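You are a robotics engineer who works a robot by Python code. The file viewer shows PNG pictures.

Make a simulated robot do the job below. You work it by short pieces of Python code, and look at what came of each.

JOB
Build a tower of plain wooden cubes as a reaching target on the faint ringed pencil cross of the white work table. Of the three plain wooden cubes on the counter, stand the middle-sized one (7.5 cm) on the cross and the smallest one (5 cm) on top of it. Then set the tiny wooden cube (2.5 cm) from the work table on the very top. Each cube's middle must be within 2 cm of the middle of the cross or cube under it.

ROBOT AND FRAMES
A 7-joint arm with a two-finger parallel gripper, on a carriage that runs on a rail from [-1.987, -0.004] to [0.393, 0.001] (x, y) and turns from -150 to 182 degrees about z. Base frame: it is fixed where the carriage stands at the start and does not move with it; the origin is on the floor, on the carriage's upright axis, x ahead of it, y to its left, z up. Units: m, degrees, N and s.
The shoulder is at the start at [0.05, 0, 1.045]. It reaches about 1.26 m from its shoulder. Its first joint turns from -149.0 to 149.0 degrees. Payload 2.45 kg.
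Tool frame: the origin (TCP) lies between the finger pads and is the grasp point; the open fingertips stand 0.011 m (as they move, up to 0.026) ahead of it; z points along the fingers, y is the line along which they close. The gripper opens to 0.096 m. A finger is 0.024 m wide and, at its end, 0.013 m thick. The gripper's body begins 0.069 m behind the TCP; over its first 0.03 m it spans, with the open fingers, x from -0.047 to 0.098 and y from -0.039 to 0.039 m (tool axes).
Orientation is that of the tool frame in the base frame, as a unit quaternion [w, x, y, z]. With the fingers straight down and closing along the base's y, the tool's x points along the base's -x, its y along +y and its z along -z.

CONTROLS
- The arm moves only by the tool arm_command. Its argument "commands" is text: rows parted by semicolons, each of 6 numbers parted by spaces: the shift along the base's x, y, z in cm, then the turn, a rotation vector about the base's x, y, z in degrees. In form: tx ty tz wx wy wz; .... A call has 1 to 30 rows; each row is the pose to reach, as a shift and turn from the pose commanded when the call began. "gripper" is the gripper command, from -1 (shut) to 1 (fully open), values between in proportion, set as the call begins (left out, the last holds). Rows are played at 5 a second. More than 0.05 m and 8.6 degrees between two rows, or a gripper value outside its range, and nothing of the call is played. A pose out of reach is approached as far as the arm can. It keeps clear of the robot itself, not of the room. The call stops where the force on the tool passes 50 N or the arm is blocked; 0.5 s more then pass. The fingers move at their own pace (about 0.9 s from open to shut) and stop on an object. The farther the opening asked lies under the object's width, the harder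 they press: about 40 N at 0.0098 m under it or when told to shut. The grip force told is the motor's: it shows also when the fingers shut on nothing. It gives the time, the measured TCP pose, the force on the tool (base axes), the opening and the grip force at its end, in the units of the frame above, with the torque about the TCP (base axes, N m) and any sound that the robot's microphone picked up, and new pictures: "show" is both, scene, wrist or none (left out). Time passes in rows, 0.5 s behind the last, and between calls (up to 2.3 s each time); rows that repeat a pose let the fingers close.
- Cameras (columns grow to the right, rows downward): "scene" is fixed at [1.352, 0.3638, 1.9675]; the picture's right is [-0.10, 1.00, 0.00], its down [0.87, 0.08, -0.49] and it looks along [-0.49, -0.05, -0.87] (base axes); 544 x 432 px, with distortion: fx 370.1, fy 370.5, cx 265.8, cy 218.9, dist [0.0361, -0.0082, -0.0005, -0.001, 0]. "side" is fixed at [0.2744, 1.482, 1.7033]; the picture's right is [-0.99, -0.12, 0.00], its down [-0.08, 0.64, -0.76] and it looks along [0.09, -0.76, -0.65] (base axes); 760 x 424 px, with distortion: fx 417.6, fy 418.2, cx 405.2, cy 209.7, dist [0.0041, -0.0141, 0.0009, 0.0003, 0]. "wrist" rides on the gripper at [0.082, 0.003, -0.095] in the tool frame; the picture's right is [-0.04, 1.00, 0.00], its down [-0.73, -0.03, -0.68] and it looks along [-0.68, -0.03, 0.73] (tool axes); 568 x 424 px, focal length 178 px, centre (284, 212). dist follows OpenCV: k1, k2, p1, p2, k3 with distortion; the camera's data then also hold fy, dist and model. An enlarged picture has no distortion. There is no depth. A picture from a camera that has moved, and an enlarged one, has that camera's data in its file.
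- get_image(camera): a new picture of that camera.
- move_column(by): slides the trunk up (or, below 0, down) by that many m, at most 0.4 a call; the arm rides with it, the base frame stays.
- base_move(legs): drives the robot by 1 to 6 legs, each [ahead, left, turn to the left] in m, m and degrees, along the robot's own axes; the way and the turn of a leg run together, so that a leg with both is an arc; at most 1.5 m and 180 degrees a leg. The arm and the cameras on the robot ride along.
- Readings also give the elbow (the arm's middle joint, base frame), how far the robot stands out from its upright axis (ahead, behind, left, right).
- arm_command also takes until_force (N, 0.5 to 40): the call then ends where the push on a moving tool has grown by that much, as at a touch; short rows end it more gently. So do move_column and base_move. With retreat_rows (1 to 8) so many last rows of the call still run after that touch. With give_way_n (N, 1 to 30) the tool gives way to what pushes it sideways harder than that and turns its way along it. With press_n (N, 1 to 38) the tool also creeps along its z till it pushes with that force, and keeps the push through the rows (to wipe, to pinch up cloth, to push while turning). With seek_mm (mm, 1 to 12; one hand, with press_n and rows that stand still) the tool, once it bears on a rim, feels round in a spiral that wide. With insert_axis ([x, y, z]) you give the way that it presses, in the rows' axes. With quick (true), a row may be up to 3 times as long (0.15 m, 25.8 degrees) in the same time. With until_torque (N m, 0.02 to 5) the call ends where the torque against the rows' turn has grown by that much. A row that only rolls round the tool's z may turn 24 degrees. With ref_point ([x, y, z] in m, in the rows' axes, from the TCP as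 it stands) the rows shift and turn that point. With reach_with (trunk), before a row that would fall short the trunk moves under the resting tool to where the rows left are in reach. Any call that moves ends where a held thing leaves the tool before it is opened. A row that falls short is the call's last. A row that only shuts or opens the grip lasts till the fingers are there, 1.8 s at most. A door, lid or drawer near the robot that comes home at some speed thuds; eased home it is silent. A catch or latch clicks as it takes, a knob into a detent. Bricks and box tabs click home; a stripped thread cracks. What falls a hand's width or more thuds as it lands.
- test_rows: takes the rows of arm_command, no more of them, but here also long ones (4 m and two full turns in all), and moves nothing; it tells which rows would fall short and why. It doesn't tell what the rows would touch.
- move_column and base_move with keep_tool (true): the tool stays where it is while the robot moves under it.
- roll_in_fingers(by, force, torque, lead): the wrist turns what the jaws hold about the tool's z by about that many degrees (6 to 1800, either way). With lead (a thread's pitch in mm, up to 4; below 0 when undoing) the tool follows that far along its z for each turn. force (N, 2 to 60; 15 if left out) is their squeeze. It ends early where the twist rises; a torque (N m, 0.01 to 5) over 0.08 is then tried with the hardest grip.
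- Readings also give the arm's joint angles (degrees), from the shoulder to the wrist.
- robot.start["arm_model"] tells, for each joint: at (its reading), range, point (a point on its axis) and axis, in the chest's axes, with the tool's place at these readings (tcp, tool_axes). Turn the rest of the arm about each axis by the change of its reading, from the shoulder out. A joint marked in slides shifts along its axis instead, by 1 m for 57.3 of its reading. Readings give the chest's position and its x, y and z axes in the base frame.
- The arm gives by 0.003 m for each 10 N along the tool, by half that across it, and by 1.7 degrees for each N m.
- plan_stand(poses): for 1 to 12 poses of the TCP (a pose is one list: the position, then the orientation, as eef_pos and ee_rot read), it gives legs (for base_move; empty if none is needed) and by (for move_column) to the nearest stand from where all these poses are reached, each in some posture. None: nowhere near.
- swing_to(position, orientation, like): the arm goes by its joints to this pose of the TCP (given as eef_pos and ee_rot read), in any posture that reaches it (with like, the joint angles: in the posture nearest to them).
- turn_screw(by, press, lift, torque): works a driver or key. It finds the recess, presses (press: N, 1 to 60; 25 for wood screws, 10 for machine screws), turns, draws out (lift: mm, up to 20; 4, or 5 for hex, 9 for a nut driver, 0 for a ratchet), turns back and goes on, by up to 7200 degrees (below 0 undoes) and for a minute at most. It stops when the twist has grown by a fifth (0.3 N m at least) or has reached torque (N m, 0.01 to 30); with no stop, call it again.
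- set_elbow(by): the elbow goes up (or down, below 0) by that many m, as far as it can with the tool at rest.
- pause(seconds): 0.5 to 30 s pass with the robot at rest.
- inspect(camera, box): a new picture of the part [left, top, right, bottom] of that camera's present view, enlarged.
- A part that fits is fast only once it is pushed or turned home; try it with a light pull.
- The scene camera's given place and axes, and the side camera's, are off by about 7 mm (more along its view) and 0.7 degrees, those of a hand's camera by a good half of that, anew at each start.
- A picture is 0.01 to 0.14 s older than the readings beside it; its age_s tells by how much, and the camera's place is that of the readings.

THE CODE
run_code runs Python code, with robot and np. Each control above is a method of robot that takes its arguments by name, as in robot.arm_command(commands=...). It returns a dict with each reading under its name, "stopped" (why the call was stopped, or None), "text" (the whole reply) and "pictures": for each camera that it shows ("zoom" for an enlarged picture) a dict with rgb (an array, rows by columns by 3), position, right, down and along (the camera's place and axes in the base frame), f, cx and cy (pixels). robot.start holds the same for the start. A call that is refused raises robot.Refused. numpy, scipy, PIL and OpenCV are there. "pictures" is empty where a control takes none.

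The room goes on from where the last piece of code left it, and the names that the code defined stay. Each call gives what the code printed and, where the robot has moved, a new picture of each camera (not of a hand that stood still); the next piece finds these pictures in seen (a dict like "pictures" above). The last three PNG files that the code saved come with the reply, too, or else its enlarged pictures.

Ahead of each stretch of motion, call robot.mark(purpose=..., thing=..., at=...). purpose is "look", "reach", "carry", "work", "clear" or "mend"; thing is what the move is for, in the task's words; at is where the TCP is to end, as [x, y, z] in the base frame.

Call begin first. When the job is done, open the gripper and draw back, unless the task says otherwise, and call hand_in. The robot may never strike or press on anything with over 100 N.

Request:
begin()

```text
The code runs in /workdir/runs/start0.
time: 0.0
eef_pos: [0.4521, 0.6133, 1.1768]
ee_rot: [0.001, 0.0, 1.0, 0.003]
force: [0.2, 0.1, -0.7]
moment: [0.01, 0.0, 0.01]
finger_gap: 0.0959
grip_force: 0.0
joint angles: [-56.7, 115.5, 9.7, 10.3, 0.0, -115.2, 56.7]
elbow: [0.4023, 0.5365, 1.3477]
trunk travel left (down, up): [-0.55, 0.16]
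robot x, y, heading: [0.0002, -0.0027, 0.1]
stands out: [0.603, 2.198, 0.682, 0.219]
chest position: [0.0011, 0.0006, 1.0446]
chest axes: [[1.0, 0.0, 0.0], [0.0, 1.0, 0.0], [0.0, 0.0, 1.0]]
at 0 s; pictures: scene, wrist, side
```

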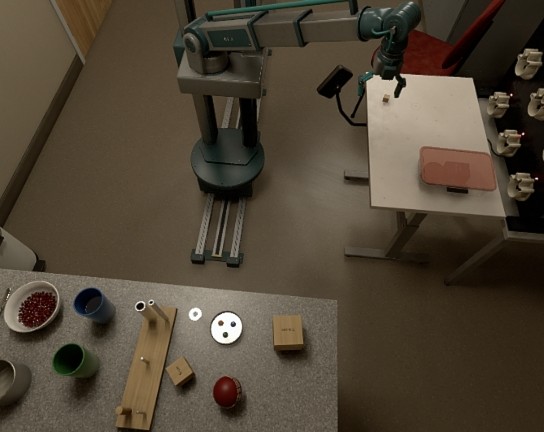

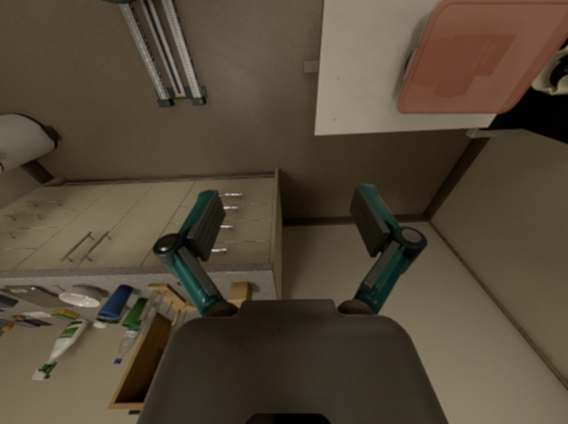

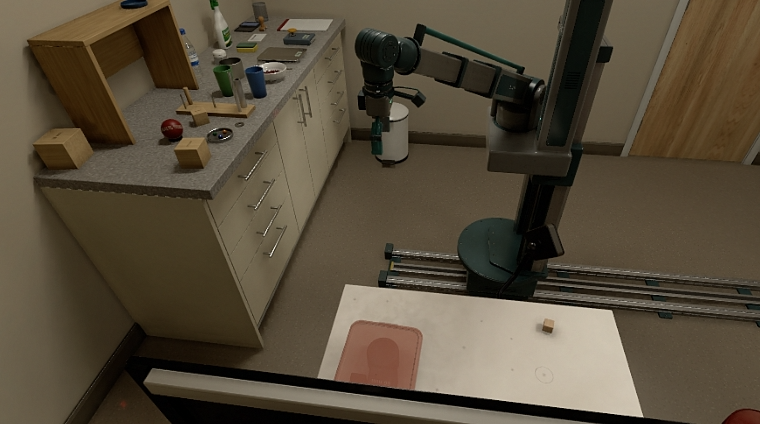

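```python
import numpy as np, cv2
from PIL import Image
s=robot.start
print(s.keys())
for k,v in s.items():
    if k not in('pictures',): print(k,v)
for c,p in s['pictures'].items():
    print(c,{k:(v if k!='rgb' else v.shape) for k,v in p.items()})
z1=robot.inspect(camera='side',box=[490,290,610,410])
z2=robot.inspect(camera='side',box=[20,90,250,200])
z3=robot.inspect(camera='scene',box=[150,290,330,420])
print(z1['text'])
print({k:(v if k!='rgb' else v.shape) for k,v in z1['pictures']['zoom'].items()})
```

```text
dict_keys(['stopped', 'text', 'time', 'eef_pos', 'ee_rot', 'force', 'moment', 'finger_gap', 'grip_force', 'joint angles', 'elbow', 'trunk travel left (down, up)', 'robot x, y, heading', 'stands out', 'chest position', 'chest axes', 'pictures', 'arm_model'])
stopped None
text time: 0.0
eef_pos: [0.4521, 0.6133, 1.1768]
ee_rot: [0.001, 0.0, 1.0, 0.003]
force: [0.2, 0.1, -0.7]
moment: [0.01, 0.0, 0.01]
finger_gap: 0.0959
grip_force: 0.0
joint angles: [-56.7, 115.5, 9.7, 10.3, 0.0, -115.2, 56.7]
elbow: [0.4023, 0.5365, 1.3477]
trunk travel left (down, up): [-0.55, 0.16]
robot x, y, heading: [0.0002, -0.0027, 0.1]
stands out: [0.603, 2.198, 0.682, 0.219]
chest position: [0.0011, 0.0006, 1.0446]
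chest axes: [[1.0, 0.0, 0.0], [0.0, 1.0, 0.0], [0.0, 0.0, 1.0]]
time 0.0
eef_pos [0.4521, 0.6133, 1.1768]
ee_rot [0.001, 0.0, 1.0, 0.003]
force [0.2, 0.1, -0.7]
moment [0.01, 0.0, 0.01]
finger_gap 0.0959
grip_force 0.0
joint angles [-56.7, 115.5, 9.7, 10.3, 0.0, -115.2, 56.7]
elbow [0.4023, 0.5365, 1.3477]
trunk travel left (down, up) [-0.55, 0.16]
robot x, y, heading [0.0002, -0.0027, 0.1]
stands out [0.603, 2.198, 0.682, 0.219]
chest position [0.0011, 0.0006, 1.0446]
chest axes [[1.0, 0.0, 0.0], [0.0, 1.0, 0.0], [0.0, 0.0, 1.0]]
arm_model {'at': [-56.73, 115.48, 9.72, 10.35, -0.01, -115.16, 56.72], 'range': [[-147.0, 147.0], [38.0, 138.0], [0.0, 17.0], [0.0, 17.0], [-164.0, 164.0], [-115.0, 115.0], [-172.0, 172.0]], 'point': [[0.05, 0.0, -0.13], [0.05, 0.0, 0.0], [0.3025, 0.3847, 0.2193], [0.4018, 0.5361, 0.3056], [0.4018, 0.5361, 0.3056], [0.4513, 0.6116, 0.3486], [0.4515, 0.6119, 0.2836]], 'axis': [[0.0, 0.0, -1.0], [0.8361, -0.5487, 0.0], [0.4953, 0.7547, 0.4302], [0.4953, 0.7547, 0.4302], [0.4953, 0.7547, 0.4302], [0.836, -0.5487, 0.0001], [0.0031, 0.0046, -1.0]], 'slides': [False, False, True, True, False, False, False], 'tcp': [0.452, 0.6126, 0.132], 'tool_axes': [[-1.0, 0.0, -0.0031], [0.0, 1.0, 0.0046], [0.0031, 0.0046, -1.0]]}
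scene {'position': array([1.352 , 0.3638, 1.9675]), 'right': array([-0.0966,  0.9953,  0.    ]), 'down': array([ 0.8689,  0.0843, -0.4878]), 'along': array([-0.4855, -0.0471, -0.873 ]), 'f': 370.1, 'cx': 265.8, 'cy': 218.9, 'fy': 370.5, 'dist': array([ 0.0361, -0.0082, -0.0005, -0.001 ,  0.    ]), 'model': 'radial', 'age_s': 0.11, 'rgb': (432, 544, 3)}
wrist {'position': array([0.369 , 0.6156, 1.2709]), 'right': array([0.0395, 0.9992, 0.0042]), 'down': array([ 0.7305, -0.0318,  0.6822]), 'along': array([ 0.6818, -0.0239, -0.7312]), 'f': 178.1, 'cx': 284.0, 'cy': 212.0, 'age_s': 0.087, 'rgb': (424, 568, 3)}
side {'position': array([0.2744, 1.482 , 1.7033]), 'right': array([-0.9925, -0.1221,  0.    ]), 'down': array([-0.0788,  0.641 , -0.7635]), 'along': array([ 0.0932, -0.7578, -0.6458]), 'f': 417.6, 'cx': 405.2, 'cy': 209.7, 'fy': 418.2, 'dist': array([ 0.0041, -0.0141,  0.0009,  0.0003,  0.    ]), 'model': 'radial', 'age_s': 0.105, 'rgb': (424, 760, 3)}
3.52 times; it has an f, cx and cy of its own
{'position': array([0.2744, 1.482 , 1.7033]), 'right': array([-0.9925, -0.1221,  0.    ]), 'down': array([-0.0788,  0.641 , -0.7635]), 'along': array([ 0.0932, -0.7578, -0.6458]), 'f': 1469.1, 'cx': -129.1, 'cy': -281.6, 'age_s': 0.105, 'rgb': (422, 760, 3)}
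at 0 s; pictures: 002_zoom.png, 003_zoom.png, 004_zoom.png
```

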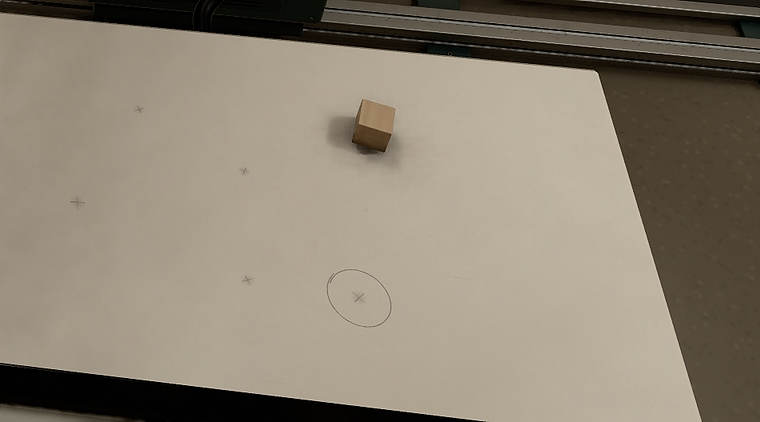

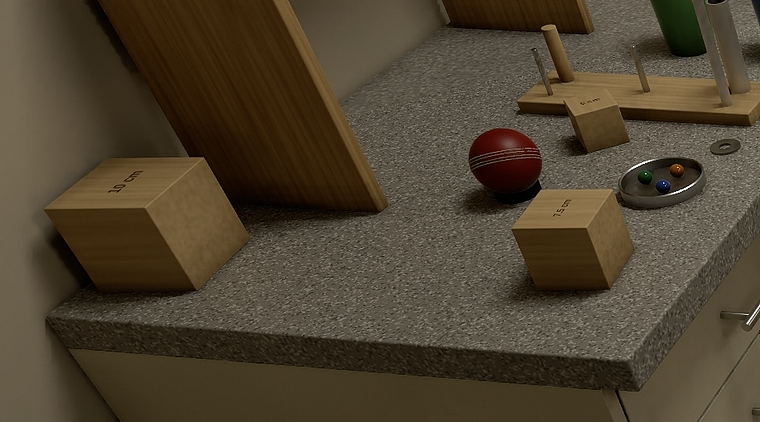

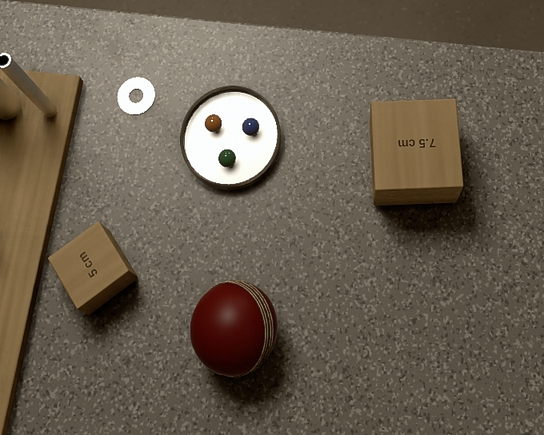

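```python
def Z(cam,box,name=None):
    r=robot.inspect(camera=cam,box=box); p=r['pictures']['zoom']
    if name: Image.fromarray(p['rgb']).save(name+'.png')
    return p
A_sc=Z('scene',[245,298,335,370],'a1')
B_sc=Z('scene',[135,335,225,407],'a2')
T_sc=Z('scene',[360,65,480,160],'a3')
```

```text
at 0 s; pictures: a1.png, a2.png, a3.png
```

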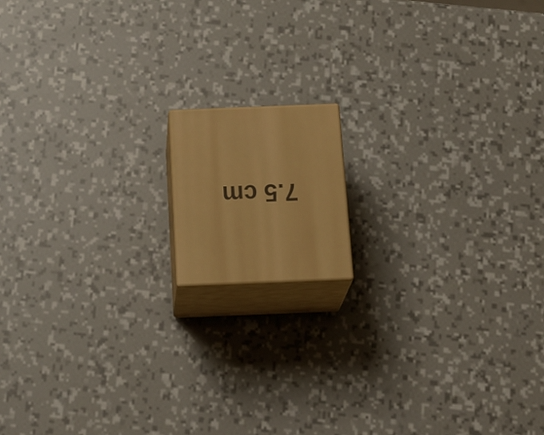

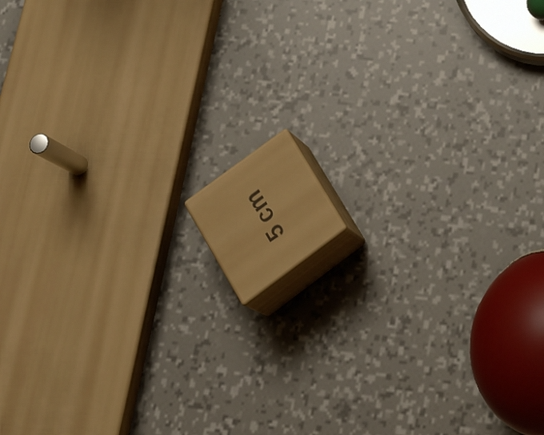

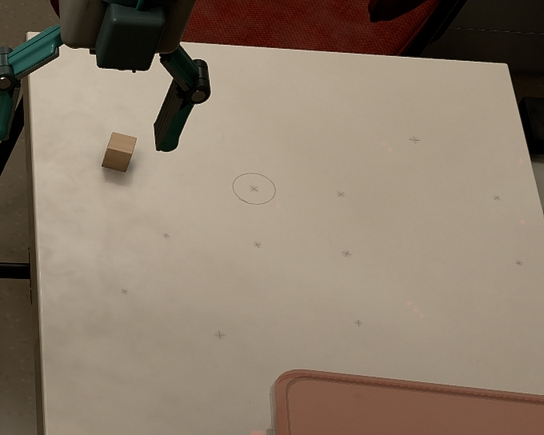

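```python
A_si=Z('side',[135,105,261,175],'b1')
C_si=Z('side',[486,315,612,385],'b2')
C_sc=Z('scene',[345,65,435,137],'b3')
```

```text
at 0 s; pictures: b1.png, b2.png, b3.png
```

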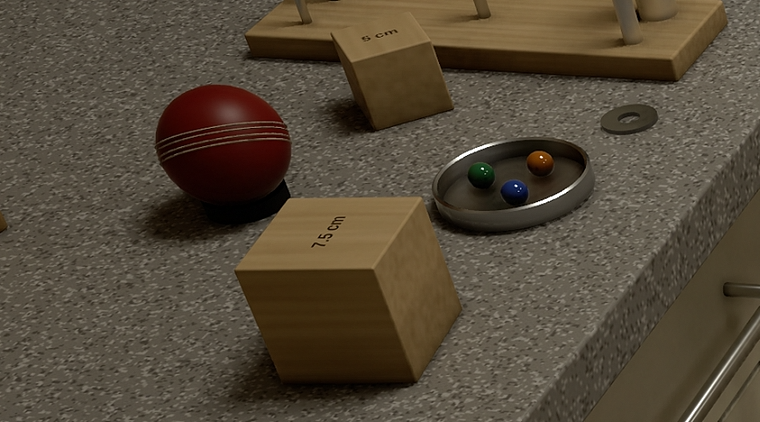

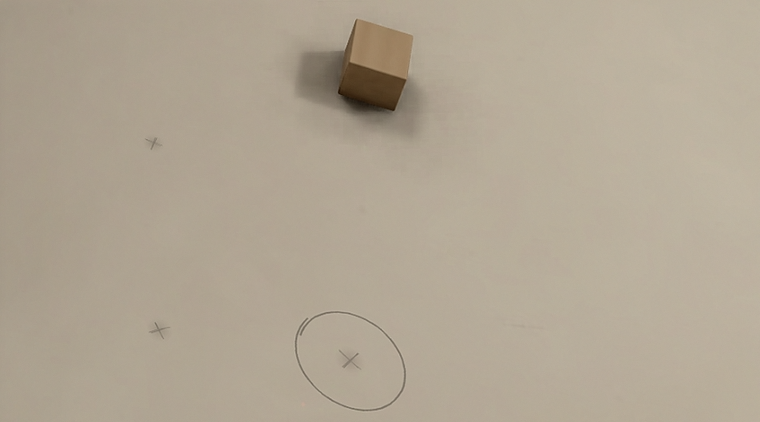

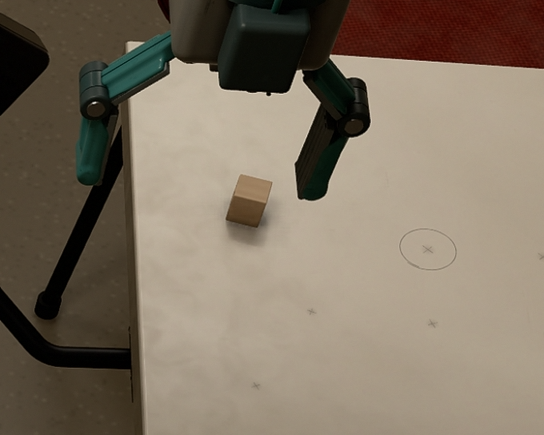

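```python
from scipy.spatial.transform import Rotation as R
from scipy.optimize import least_squares
def ray(p,u,v):
    x=(u-p['cx'])/p['f']; y=(v-p['cy'])/p.get('fy',p['f'])
    if 'dist' in p:
        K=np.array([[p['f'],0,p['cx']],[0,p['fy'],p['cy']],[0,0,1]])
        x,y=cv2.undistortPoints(np.array([[[u,v]]],float),K,np.array(p['dist']))[0,0]
    d=x*np.array(p['right'])+y*np.array(p['down'])+np.array(p['along'])
    return np.array(p['position']),d/np.linalg.norm(d)
def tri(*obs):
    A=np.zeros((3,3));b=np.zeros(3);rs=[]
    for p,u,v in obs:
        o,d=ray(p,u,v);M=np.eye(3)-np.outer(d,d);A+=M;b+=M@o;rs.append((o,M))
    X=np.linalg.solve(A,b)
    return X,[np.linalg.norm(M@(X-o)) for o,M in rs]
def onz(p,u,v,z):
    o,d=ray(p,u,v);return o+d*(z-o[2])/d[2]
def proj(p,X):
    d=np.array(X)-p['position'];z=d@p['along']
    x=d@p['right']/z;y=d@p['down']/z
    if 'dist' in p:
        k1,k2,p1,p2,k3=p['dist'];r2=x*x+y*y;g=1+k1*r2+k2*r2*r2
        x,y=x*g+2*p1*x*y+p2*(r2+2*x*x),y*g+p1*(r2+2*y*y)+2*p2*x*y
    return np.array([p['cx']+p['f']*x,p['cy']+p.get('fy',p['f'])*y]).T
np.set_printoptions(precision=4,suppress=True,linewidth=150)
pairs={
'A -x-y':((A_sc,168,110),(A_si,421,197)),
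'A -x+y':((A_sc,338,103),(A_si,374,269)),
'A +x+y':((A_sc,353,278),(A_si,235,270)),
'A +x-y':((A_sc,177,286),(A_si,289,198)),
'A b+x+y':((A_sc,339,310),(A_si,282,381)),
'B 1':((B_sc,287,129),(A_si,430,41)),
'B 2':((B_sc,347,227),(A_si,351,62)),
'B 3':((B_sc,243,305),(A_si,331,33)),
'B 4':((B_sc,185,203),(A_si,408,13)),
'B b2':((B_sc,365,241),(A_si,376,129)),
'cross':((C_sc,428,249),(C_si,350,360)),
'x1':((C_sc,311.5,311.5),(C_si,154,143)),
'x2':((C_sc,432.5,323.5),(C_si,159.5,330)),
'C1':((C_sc,241,175),(C_si,413,35)),
'C2':((C_sc,272,182),(C_si,407,79)),
'C3':((C_sc,266,203),(C_si,350,63)),
'C4':((C_sc,234,196),(C_si,357,19)),
'Cb3':((C_sc,258,227),(C_si,338,94)),
'green':((z3['pictures']['zoom'],227,158),(A_si,481,175)),
'blue':((z3['pictures']['zoom'],250.5,126.5),(A_si,514,192)),
'orange':((z3['pictures']['zoom'],213,123),(A_si,540,163)),
'washer':((z3['pictures']['zoom'],136,95.5),(A_si,629,118)),
}
for k,o in pairs.items(): print(k,*tri(*o))
```

```text
A -x-y [1.0928 0.3546 0.985 ] [np.float64(0.00469986265369194), np.float64(0.004699862653691962)]
A -x+y [1.0821 0.4283 0.9846] [np.float64(0.0051353367681699355), np.float64(0.005135336768169869)]
A +x+y [1.1556 0.4382 0.9848] [np.float64(0.005231353296041451), np.float64(0.005231353296041421)]
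A +x-y [1.166  0.3645 0.9848] [np.float64(0.005219244147878901), np.float64(0.005219244147878923)]
A b+x+y [1.1558 0.438  0.9129] [np.float64(0.005547294394821767), np.float64(0.005547294394822246)]
B 1 [1.2097 0.1321 0.9595] [np.float64(0.00535024288717687), np.float64(0.005350242887176406)]
B 2 [1.2455 0.1649 0.9596] [np.float64(0.005476962078420832), np.float64(0.005476962078420565)]
B 3 [1.279  0.128  0.9589] [np.float64(0.00541202309731044), np.float64(0.0054120230973102885)]
B 4 [1.2431 0.0958 0.9591] [np.float64(0.004984574394894704), np.float64(0.004984574394894952)]
B b2 [1.2454 0.1645 0.9124] [np.float64(0.0056320279431123195), np.float64(0.005632027943112302)]
cross [0.0022 0.9231 0.7269] [np.float64(0.0045207523151442825), np.float64(0.004520752315144208)]
x1 [0.0746 0.8304 0.7262] [np.float64(0.004830813829523891), np.float64(0.004830813829523847)]
x2 [0.0784 0.919  0.7261] [np.float64(0.004667532993631571), np.float64(0.004667532993631713)]
C1 [-0.0379  0.7781  0.7511] [np.float64(0.005288372361559761), np.float64(0.005288372361559872)]
C2 [-0.0323  0.8013  0.7509] [np.float64(0.004928573129423182), np.float64(0.004928573129423075)]
C3 [-0.009   0.7955  0.7507] [np.float64(0.004536219241147978), np.float64(0.004536219241147594)]
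C4 [-0.0148  0.7718  0.7505] [np.float64(0.004903336811115783), np.float64(0.00490333681111572)]
Cb3 [-0.0085  0.7959  0.7275] [np.float64(0.00466518049170118), np.float64(0.004665180491701133)]
green [1.1395 0.2284 0.923 ] [np.float64(0.005314850406574606), np.float64(0.005314850406574882)]
blue [1.1096 0.2459 0.9234] [np.float64(0.005188142601592337), np.float64(0.0051881426015927285)]
orange [1.1096 0.2109 0.9234] [np.float64(0.005326315274249243), np.float64(0.005326315274249338)]
washer [1.089  0.1334 0.9134] [np.float64(0.005276591568832443), np.float64(0.005276591568832227)]
at 0 s; pictures: none, as the robot has not moved
```

```python
G_si=Z('side',[320,95,446,175],'g1')
W1=Z('wrist',[290,0,480,142],'g2')
W2=Z('wrist',[140,240,300,330],'g3')
```

```text
at 0 s; pictures: g1.png, g2.png, g3.png
```

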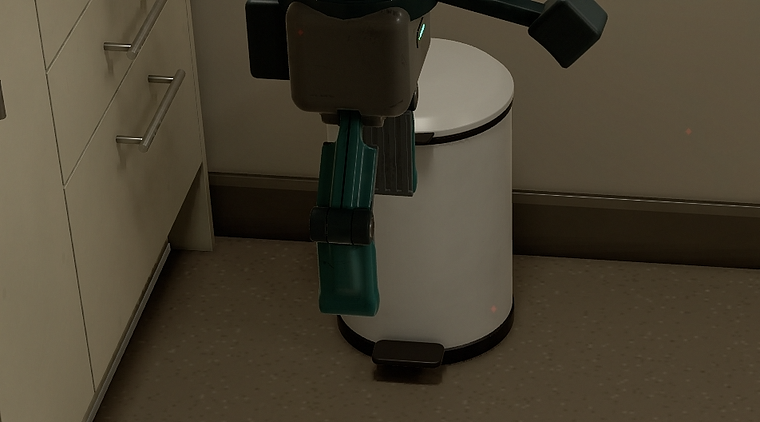

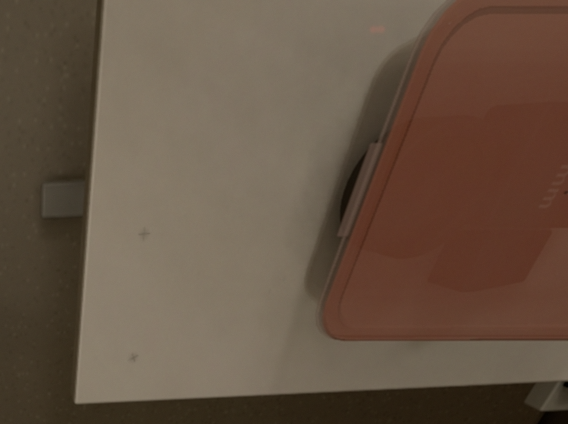

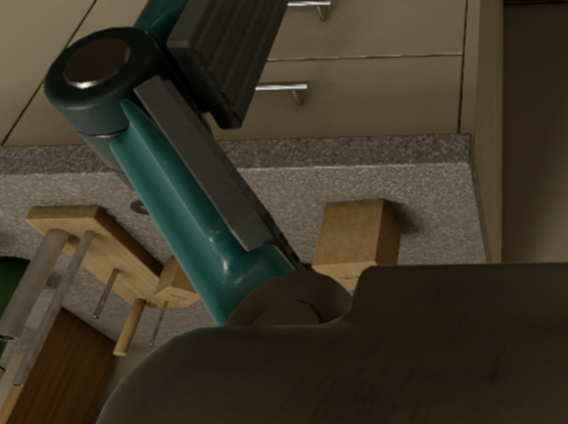

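```python
T2_sc=Z('scene',[350,110,510,230],'g4')
T2_si=Z('side',[300,270,520,400],'g5')
R_si=Z('side',[340,0,660,320],'g6')
```

```text
at 0 s; pictures: g4.png, g5.png, g6.png
```

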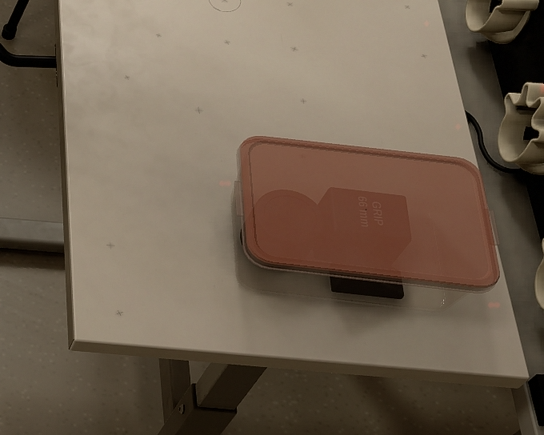

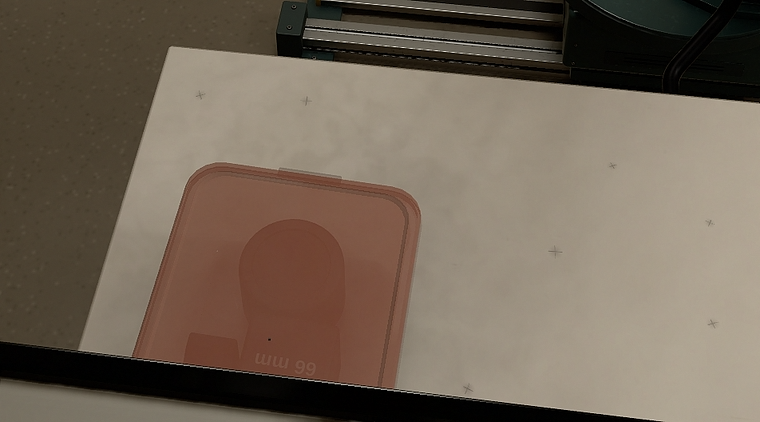

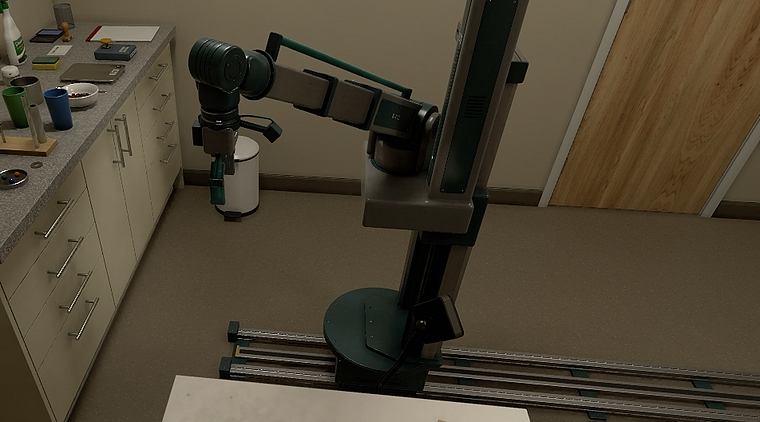

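```python
L_sc=Z('scene',[295,55,395,135],'l1')
L_si=Z('side',[450,210,612,300],'l2')
R_sc=Z('scene',[160,0,440,222],'l3')
```

```text
at 0 s; pictures: l1.png, l2.png, l3.png
```

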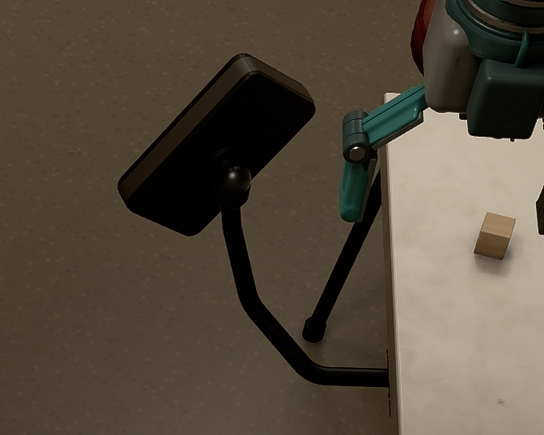

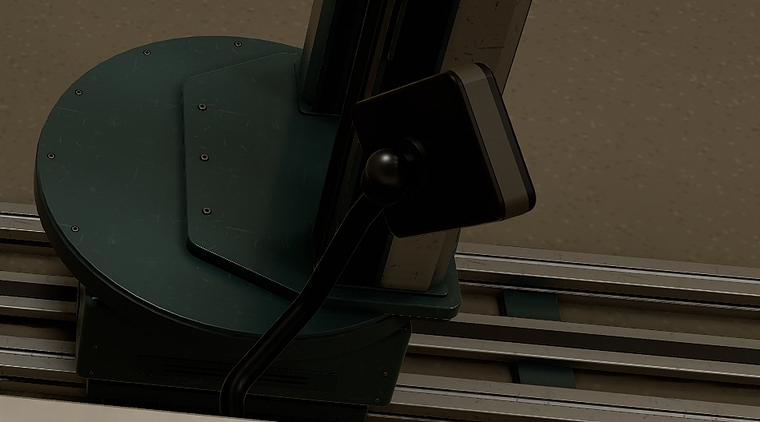

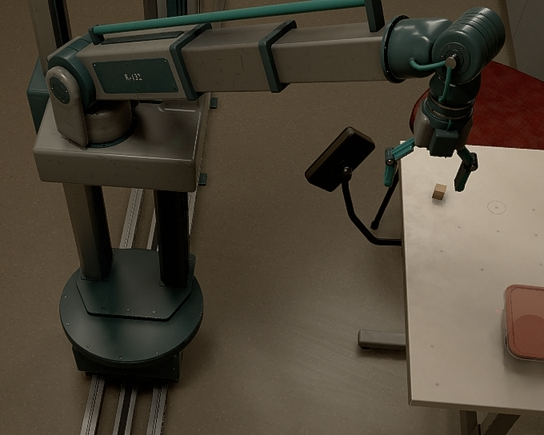

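```python
print('ball',*tri((L_sc,236,180),(L_si,383,168)))
print('corner',*tri((L_sc,313,103),(L_si,503,218)))
print('corner',*tri((L_sc,245,70),(L_si,452,72)))
print('corner',*tri((L_sc,243,55),(L_si,482,63)))
print('corner',*tri((L_sc,190,236),(L_si,355,104)))
print('corner',*tri((L_sc,128,203),(L_si,355,104)))
print('corner',*tri((L_sc,190,236),(L_si,393,236)))
print('corner',*tri((L_sc,245,70),(L_si,503,218)))
print('corner',*tri((L_sc,243,55),(L_si,533,205)))
print('corner',*tri((L_sc,128,203),(L_si,452,72)))
print('corner',*tri((L_sc,313,103),(L_si,393,236)))
print('tablecorner',*tri((T2_sc,75,341),(T2_si,170,46),(W1,76,403)))
print('x3',*tri((T2_sc,119.5,313),(T2_si,200,95),(W1,133,357)))
print('x4',*tri((T2_sc,110,245.5),(T2_si,306.5,101),(W1,144,234)))
def pose(r):
    q=r['ee_rot'];return np.array(r['eef_pos']),R.from_quat([q[1],q[2],q[3],q[0]])
P0,R0=pose(s)
for sy in(-1,1):
  for sx in (-1,1):
    X=P0+R0.apply([sx*0.012,sy*0.048,0.011]); print(sy,sx,proj(G_si,X),proj(C_sc,X),proj(s['pictures']['wrist'],X))
F_sc=Z('scene',[345,50,425,114],'f1')
F_w=Z('wrist',[140,130,440,330],'f2')
```

```text
ball [0.0089 0.5565 0.8077] [np.float64(0.004579121848779894), np.float64(0.004579121848779974)]
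corner [-0.053   0.6157  0.8343] [np.float64(0.0017715796104499975), np.float64(0.0017715796104499407)]
corner [-0.0189  0.5503  0.89  ] [np.float64(0.0027959832764118922), np.float64(0.002795983276411843)]
corner [-0.0347  0.5473  0.8942] [np.float64(0.005202877104699936), np.float64(0.005202877104700065)]
corner [0.0371 0.5137 0.7992] [np.float64(0.027073713103501193), np.float64(0.027073713103501047)]
corner [0.0145 0.4713 0.7826] [np.float64(0.005580320997340778), np.float64(0.0055803209973407835)]
corner [-0.0171  0.5317  0.7214] [np.float64(0.004220338535866185), np.float64(0.00422033853586608)]
corner [-0.0796  0.5711  0.8151] [np.float64(0.02095495573558938), np.float64(0.020954955735589323)]
corner [-0.095   0.567   0.8211] [np.float64(0.017650561578278153), np.float64(0.017650561578278174)]
corner [-0.0299  0.462   0.7803] [np.float64(0.035619810988486114), np.float64(0.035619810988486315)]
corner [-0.0025  0.6216  0.8458] [np.float64(0.024199104880468367), np.float64(0.024199104880468475)]
tablecorner [0.5602 0.7019 0.7267] [np.float64(0.0041208939373469896), np.float64(0.009644572200007511), np.float64(0.006393606026863752)]
x3 [0.5197 0.7533 0.728 ] [np.float64(0.0032419147603926558), np.float64(0.008616653560874783), np.float64(0.006227160431669083)]
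x4 [0.4255 0.7481 0.7274] [np.float64(0.0025641896284652878), np.float64(0.009204068295035811), np.float64(0.007279460910718997)]
-1 -1 [338.3469 205.3761] [ 96.4397 198.9482] [225.6549 211.0106]
-1 1 [387.5668 208.5554] [ 95.1131 165.0575] [216.8079 186.2062]
1 -1 [300.4601 312.0715] [291.8752 211.4296] [346.2237 207.6165]
1 1 [353.2515 315.7262] [288.5172 177.2587] [353.0526 181.8222]
at 0 s; pictures: f1.png, f2.png
```

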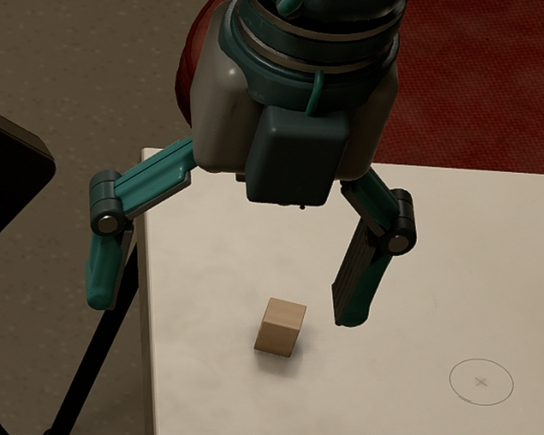

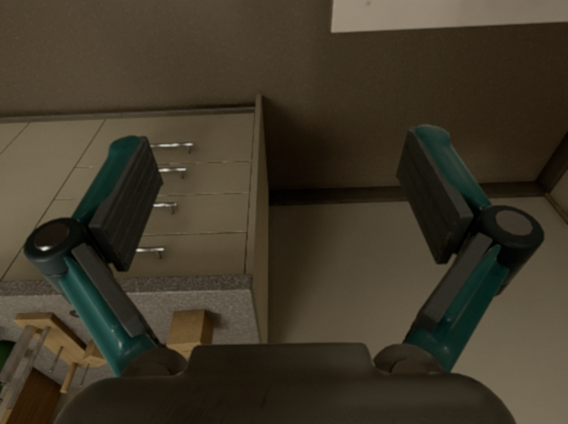

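```python
def crop(p,box,k,gam=0.7):
    a=p['rgb'][box[1]:box[3],box[0]:box[2]]
    a=(255*(a/255.)**gam).astype(np.uint8)
    return cv2.resize(a,None,fx=k,fy=k,interpolation=cv2.INTER_CUBIC)
Image.fromarray(crop(G_si,[280,100,460,330],4)).save('c1.png')
Image.fromarray(crop(F_sc,[70,160,430,340],3)).save('c2.png')
Image.fromarray(crop(F_w,[80,110,500,290],3)).save('c3.png')
```

```text
at 0 s; pictures: c1.png, c2.png, c3.png
```

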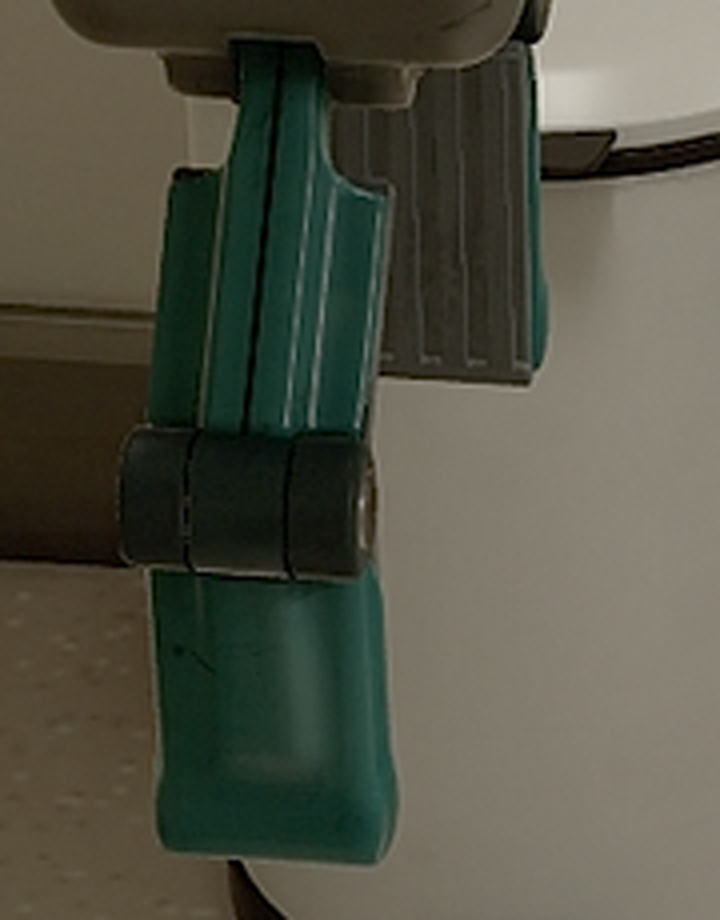

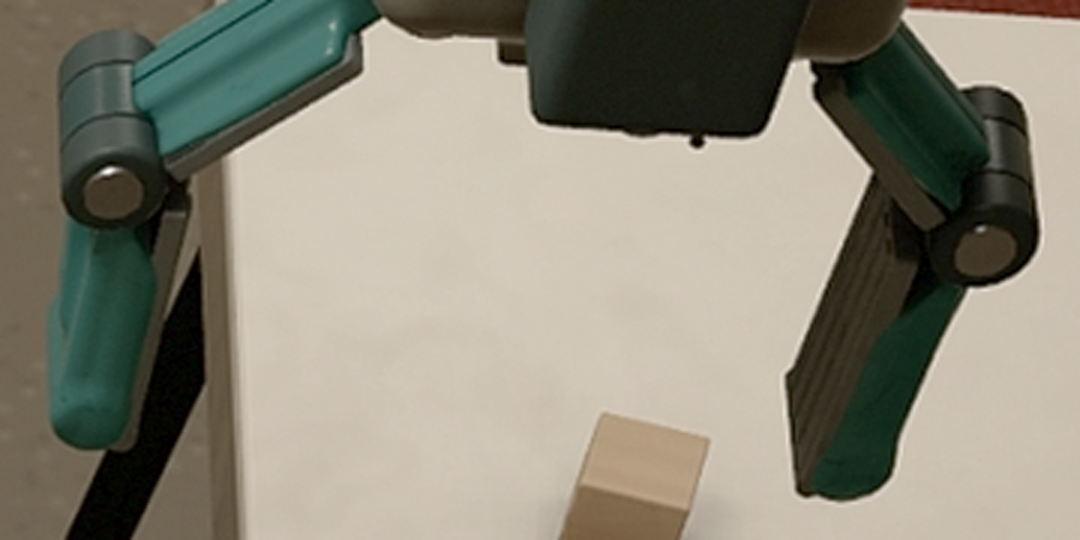

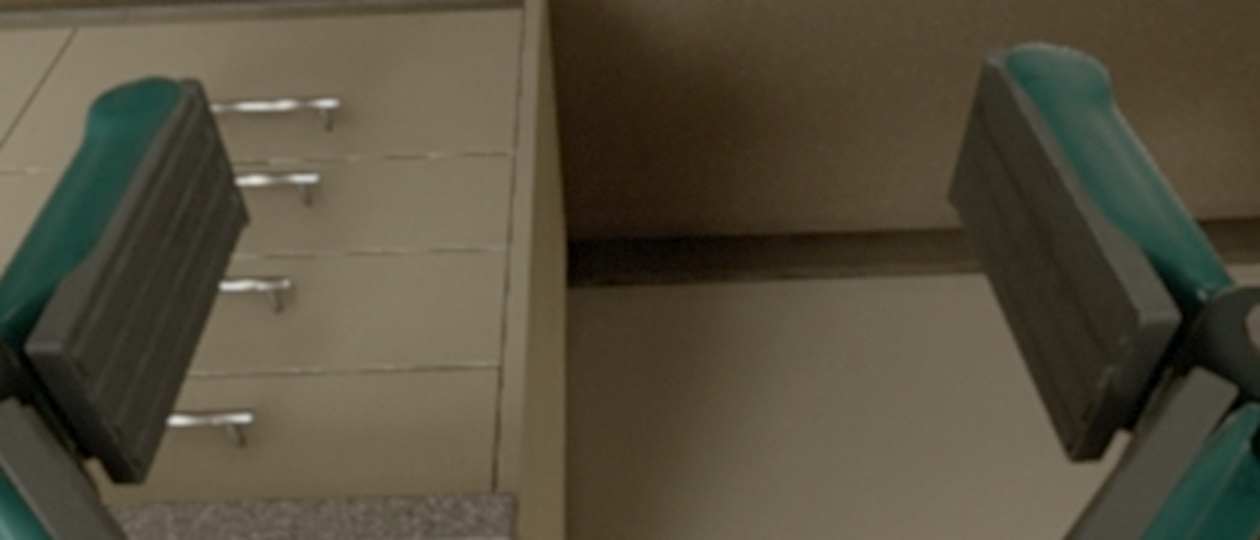

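```python
def camname(p):
    if np.allclose(p['position'],s['pictures']['scene']['position'],atol=2e-3): return 'scene'
    if np.allclose(p['position'],s['pictures']['side']['position'],atol=2e-3): return 'side'
    return 'wrist'
def corr(p,V):
    c=V[camname(p)]
    M=np.array([p['right'],p['down'],p['along']]).T
    q=dict(p); q['position']=np.array(p['position'])+M@c[:3]
    M2=M@R.from_rotvec(c[3:6]).as_matrix()
    q['right'],q['down'],q['along']=M2.T
    return q
def cubept(c,z0,a,sx,sy,top):
    cs,sn=np.cos(c[2]),np.sin(c[2])
    h=a/2-0.0004
    return np.array([c[0]+h*(sx*cs-sy*sn),c[1]+h*(sx*sn+sy*cs),z0+a/2+(h if top else -h)])
V={'scene':np.zeros(6),'side':np.zeros(6),'wrist':np.zeros(6),'zc':np.array([.91]),'zt':np.array([.726]),
 'A':np.array([1.124,.396,np.radians(8)]),'B':np.array([1.244,.13,np.radians(42)]),'C':np.array([-.023,.787,np.radians(-14)]),
 'cross':np.array([.002,.923]),'x1':np.array([.075,.83]),'x2':np.array([.078,.919]),'x3':np.array([.52,.753]),'x4':np.array([.425,.748]),
 'green':np.array([1.14,.228,.92]),'blue':np.array([1.11,.246,.92]),'orange':np.array([1.11,.21,.92]),'washer':np.array([1.089,.133,.912]),'ball':np.array([.009,.556,.808]),
 'pad':np.array([.011,.010])}
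fA=lambda sx,sy,t:(lambda V:cubept(V['A'],V['zc'][0],.075,sx,sy,t))
fB=lambda sx,sy,t:(lambda V:cubept(V['B'],V['zc'][0],.05,sx,sy,t))
fC=lambda sx,sy,t:(lambda V:cubept(V['C'],V['zt'][0],.025,sx,sy,t))
fT=lambda n:(lambda V:np.r_[V[n],V['zt']])
fP=lambda n:(lambda V:V[n])
fpad=lambda P,Rr,sx,sy:(lambda V:P+Rr.apply([sx*V['pad'][0],sy*.048,V['pad'][1]]))
zz=z3['pictures']['zoom']
OBS=[]
def add(n,f,*o,sg=1.5):
    for p,u,v in o: OBS.append((n,f,p,u,v,sg))
add('A--',fA(-1,-1,1),*pairs['A -x-y']);add('A-+',fA(-1,1,1),*pairs['A -x+y']);add('A++',fA(1,1,1),*pairs['A +x+y']);add('A+-',fA(1,-1,1),*pairs['A +x-y'])
add('A++b',fA(1,1,0),*pairs['A b+x+y']);add('A-+b',fA(-1,1,0),(A_si,415,381),(W2,385,198));add('A--b',fA(-1,-1,0),(A_si,461,309),(W2,326,203));add('A+-b',fA(1,-1,0),(A_sc,174,317))
add('B-+',fB(-1,1,1),*pairs['B 1']);add('B++',fB(1,1,1),*pairs['B 2']);add('B+-',fB(1,-1,1),*pairs['B 3']);add('B--',fB(-1,-1,1),*pairs['B 4']);add('B++b',fB(1,1,0),*pairs['B b2']);add('B-+b',fB(-1,1,0),(A_si,453,108))
add('C--',fC(-1,-1,1),*pairs['C1']);add('C-+',fC(-1,1,1),*pairs['C2']);add('C++',fC(1,1,1),*pairs['C3']);add('C+-',fC(1,-1,1),*pairs['C4']);add('C++b',fC(1,1,0),*pairs['Cb3'])
for n in('cross','x1','x2'): add(n,fT(n),*pairs[n],sg=1)
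add('x3',fT('x3'),(T2_sc,119.5,313),(T2_si,200,95),(W1,133,357),sg=1)
add('x4',fT('x4'),(T2_sc,110,245.5),(T2_si,306.5,101),(W1,144,234),sg=1)
for n in('green','blue','orange','washer'): add(n,fP(n),*pairs[n])
add('ball',fP('ball'),(L_sc,236,180),(L_si,383,168),sg=3)
add('pad-+',fpad(P0,R0,1,-1),(G_si,280+530/4,100+384/4),(F_w,80+200/3,110+82/3),sg=2)
add('pad--',fpad(P0,R0,-1,-1),(F_sc,70+136/3,160+446/3),(F_w,80+249/3,110+218/3),sg=2)
add('pad++',fpad(P0,R0,1,1),(F_sc,70+786/3,160+377/3),(F_w,80+987/3,110+56/3),sg=2)
add('pad+-',fpad(P0,R0,-1,1),(F_sc,70+796/3,160+491/3),(F_w,80+948/3,110+197/3),sg=2)
PRI=[]
def solve(V,verbose=True):
    keys=list(V);sz=[len(V[k]) for k in keys];ix=np.cumsum([0]+sz)
    def un(x): return {k:x[ix[i]:ix[i+1]] for i,k in enumerate(keys)}
    def res(x):
        W=un(x);r=[];cache={}
        for n,f,p,u,v,sg in OBS:
            if id(p) not in cache: cache[id(p)]=corr(p,W)
            r+=list((proj(cache[id(p)],f(W))-[u,v])/sg)
        for c,k in(('scene',1),('side',1),('wrist',.6)):
            r+=list(W[c]/(k*np.array([.004,.004,.007,.007,.007,.007])))
        r+=list((W['pad']-[.011,.0105])/.001)
        for g in PRI: r+=list(g(W))
        return np.array(r)
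    o=least_squares(res,np.concatenate([V[k] for k in keys]),x_scale=.01,loss='soft_l1',f_scale=2)
    W=un(o.x);S=un(np.sqrt(np.diag(np.linalg.pinv(o.jac.T@o.jac))))
    if verbose:
        for k in keys: print(k,W[k],'+-',S[k])
        r=res(o.x)
        for i,ob in enumerate(OBS):
            if np.abs(r[2*i:2*i+2]).max()>1.7: print('  res',ob[0],camname(ob[2]),r[2*i:2*i+2]*ob[5])
        print('cost',o.cost,len(r))
    return W
V=solve(V)
print(np.degrees([V[k][2] for k in 'ABC']))
```

```text
scene [ 0.0011  0.0056 -0.0059 -0.0027 -0.0033 -0.0034] +- [0.0027 0.0025 0.0032 0.0018 0.0021 0.0026]
side [-0.0031  0.0027 -0.0014 -0.0025 -0.0089  0.001 ] +- [0.0029 0.0023 0.003  0.0018 0.0025 0.0022]
wrist [-0.0009 -0.0018  0.0011  0.0037 -0.0028  0.0022] +- [0.0006 0.0008 0.0011 0.0024 0.0028 0.0026]
zc [0.9092] +- [0.0018]
zt [0.7182] +- [0.002]
A [1.1378 0.3998 0.1411] +- [0.002  0.0019 0.0052]
B [1.2596 0.1335 0.7462] +- [0.0025 0.0025 0.0077]
C [-0.0154  0.7848 -0.238 ] +- [0.002  0.0015 0.0169]
cross [0.0095 0.9218] +- [0.002  0.0016]
x1 [0.0829 0.8291] +- [0.0018 0.0015]
x2 [0.0862 0.9182] +- [0.0018 0.0015]
x3 [0.5262 0.7541] +- [0.0013 0.0013]
x4 [0.4311 0.7487] +- [0.0012 0.0012]
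green [1.1542 0.2314 0.9214] +- [0.0024 0.0025 0.0022]
blue [1.1241 0.2488 0.9217] +- [0.0023 0.0024 0.0021]
orange [1.1243 0.2137 0.9216] +- [0.0024 0.0024 0.0022]
washer [1.1041 0.1359 0.9116] +- [0.0024 0.0025 0.0022]
ball [0.0184 0.5537 0.7999] +- [0.0026 0.0025 0.0031]
pad [0.0116 0.0101] +- [0.0004 0.001 ]
  res A++b side [0.6817 2.6591]
cost 15.420224058785799 152
[  8.0844  42.7532 -13.635 ]
at 0 s; pictures: none, as the robot has not moved
```

```python
Pg_sc=Z('scene',[85,285,265,430],'p1')
Pg_si=Z('side',[150,50,294,140],'p2')
def Rt(psi): return R.from_euler('z',psi,degrees=True)*R.from_quat([0,1,0,0])
def Q(psi):
    q=Rt(psi).as_quat();return [q[3],q[0],q[1],q[2]]
poses=[[1.138,.4,.955]+Q(8),[1.138,.4,1.06]+Q(8),[1.26,.1335,.945]+Q(-47),[1.26,.1335,1.05]+Q(-47),[.0095,.922,.76]+Q(0),[.0095,.922,.95]+Q(0),[-.015,.785,.748]+Q(-13.6)]
print(robot.plan_stand(poses=[[float(x) for x in p] for p in poses]))
```

```text
{'stopped': None, 'text': 'legs: [[0.3729, 0.0008, 0.0], [0.0, 0.0, 60.0]]\nby: 0.1', 'legs': [[0.3729, 0.0008, 0.0], [0.0, 0.0, 60.0]], 'by': 0.1, 'pictures': {}}
at 0 s; pictures: scene, wrist, side, p1.png, p2.png
```

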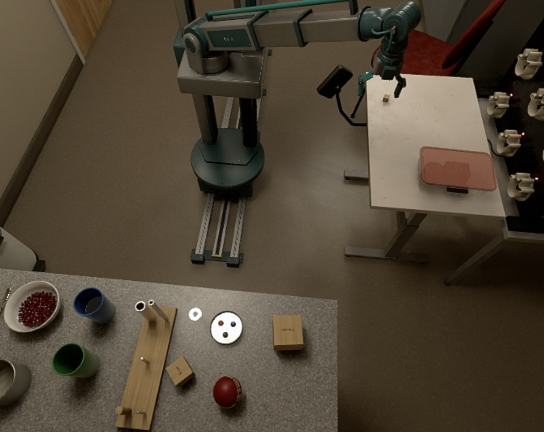

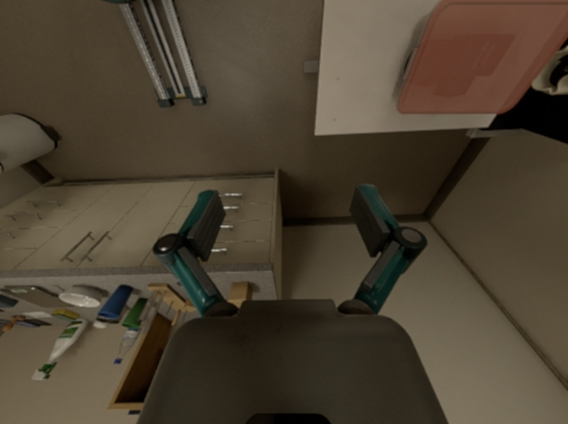

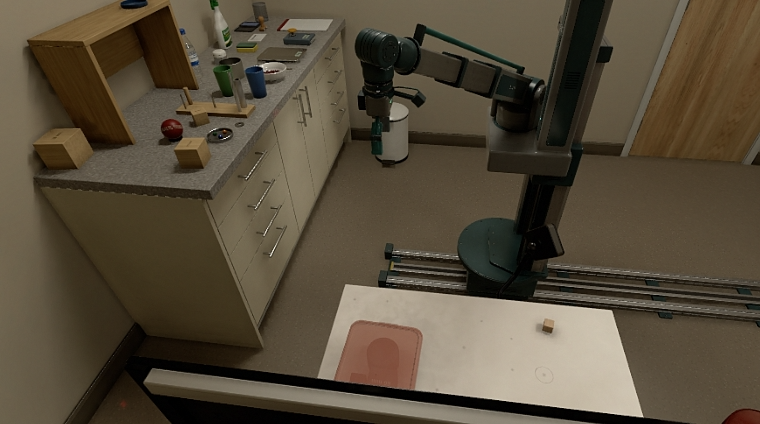

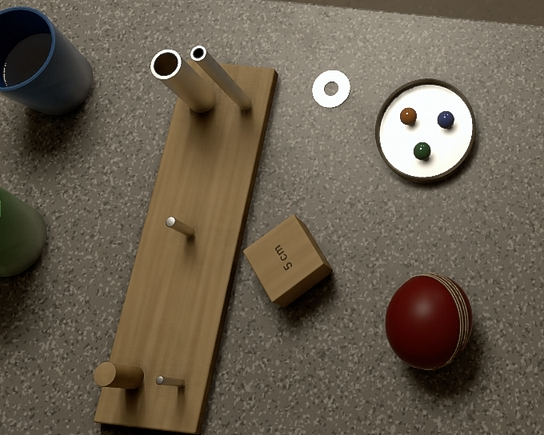

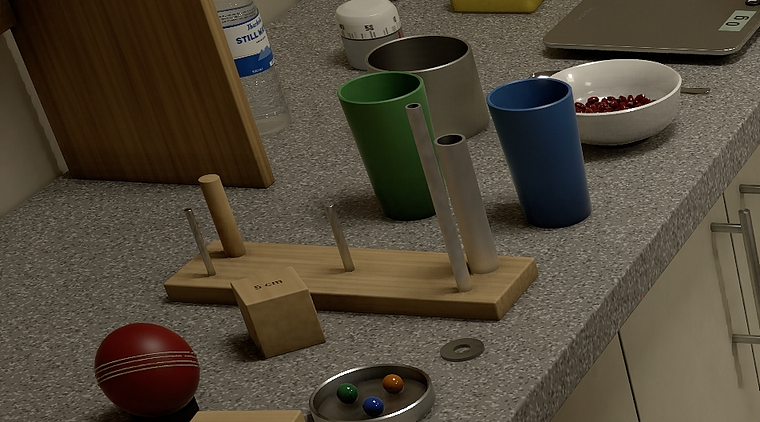

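```python
def T(*obs): 
    X,e=tri(*[(corr(p,V),u,v) for p,u,v in obs]); return X,round(float(max(e)),4)
print('thin tube',T((Pg_sc,199,53),(Pg_si,414,106)))
print('thick tube',T((Pg_sc,166,64),(Pg_si,451,139)))
print('mid peg',T((Pg_sc,171,222),(Pg_si,332,206)))
print('end peg',T((Pg_sc,160,381),(Pg_si,189,210)))
print('dowel',T((Pg_sc,105,375),(Pg_si,209,179)))
print('board',T((Pg_sc,275,69),(Pg_si,499,303)),T((Pg_sc,196,433),(Pg_si,164,285)))
print('ball',T((Pg_sc,429,321),(Pg_si,147,369)))
sp=s['pictures']['side']
print('hutch foot',onz(corr(sp,V),136,143,.909),onz(corr(sp,V),199,89,.909))
def rowstr(rows): return '; '.join(' '.join('%.3f'%x for x in r) for r in rows)
def rel(P,Rr,P1,R1): return list((np.array(P1)-P)*100)+list((R1*Rr.inv()).as_rotvec(degrees=True))
for bx,h in((.3,0),(.25,0),(.3,30),(.3,45)):
  for n,X,psi in(('cross',[.0095,.922,.76],0),('C',[-.015,.785,.748],-13.6),('B',[1.26,.1335,.945],-47),('A',[1.138,.4,.955],8)):
    Xr=R.from_euler('z',-h,degrees=True).apply(np.array(X)-[bx,0,0])
    print(bx,h,n,robot.test_rows(commands=rowstr([rel(P0,R0,Xr,Rt(psi-h))]))['text'])
```

```text
thin tube (array([1.1287, 0.0632, 1.0873]), 0.0005)
thick tube (array([1.1288, 0.0226, 1.0426]), 0.0007)
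mid peg (array([1.2438, 0.0404, 0.9853]), 0.0011)
end peg (array([1.3598, 0.0632, 0.9863]), 0.0007)
dowel (array([1.3603, 0.023 , 0.9962]), 0.0004)
board (array([1.0932, 0.0817, 0.9247]), 0.0016) (array([1.3938, 0.0837, 0.9255]), 0.0004)
ball (array([1.2946, 0.2618, 0.9502]), 0.0002)
hutch foot [1.4252 0.306  0.909 ] [ 1.4266 -0.1561  0.909 ]
0.3 0 cross would fall short: row 1 (row 1: the arm would meet the robot's body; short by 0.314 m and 0.0 degrees; no clear posture reaches the last pose from here; with reach_with the robot looks for a place from which the rows are in reach)
0.3 0 C would fall short: row 1 (row 1: the arm would meet the robot's body; short by 0.341 m and 6.0 degrees; no clear posture reaches the last pose from here; with reach_with the robot looks for a place from which the rows are in reach)
0.3 0 B every row is in reach
0.3 0 A every row is in reach
0.25 0 cross would fall short: row 1 (row 1: the arm would meet the robot's body; short by 0.258 m and 0.0 degrees; no clear posture reaches the last pose from here; with reach_with the robot looks for a place from which the rows are in reach)
0.25 0 C would fall short: row 1 (row 1: the arm would meet the robot's body; short by 0.287 m and 5.0 degrees; no clear posture reaches the last pose from here; with reach_with the robot looks for a place from which the rows are in reach)
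0.25 0 B every row is in reach
0.25 0 A every row is in reach
0.3 30 cross every row is in reach
0.3 30 C every row is in reach
0.3 30 B every row is in reach
0.3 30 A every row is in reach
0.3 45 cross every row is in reach
0.3 45 C every row is in reach
0.3 45 B would fall short: row 1 (row 1: joint 6 at its end (1 is at the shoulder); short by 1.116 m and 82.0 degrees; another posture of the arm reaches the last pose; with reach_with the robot looks for a place from which the rows are in reach)
0.3 45 A every row is in reach
at 0 s; pictures: scene, wrist, side
```

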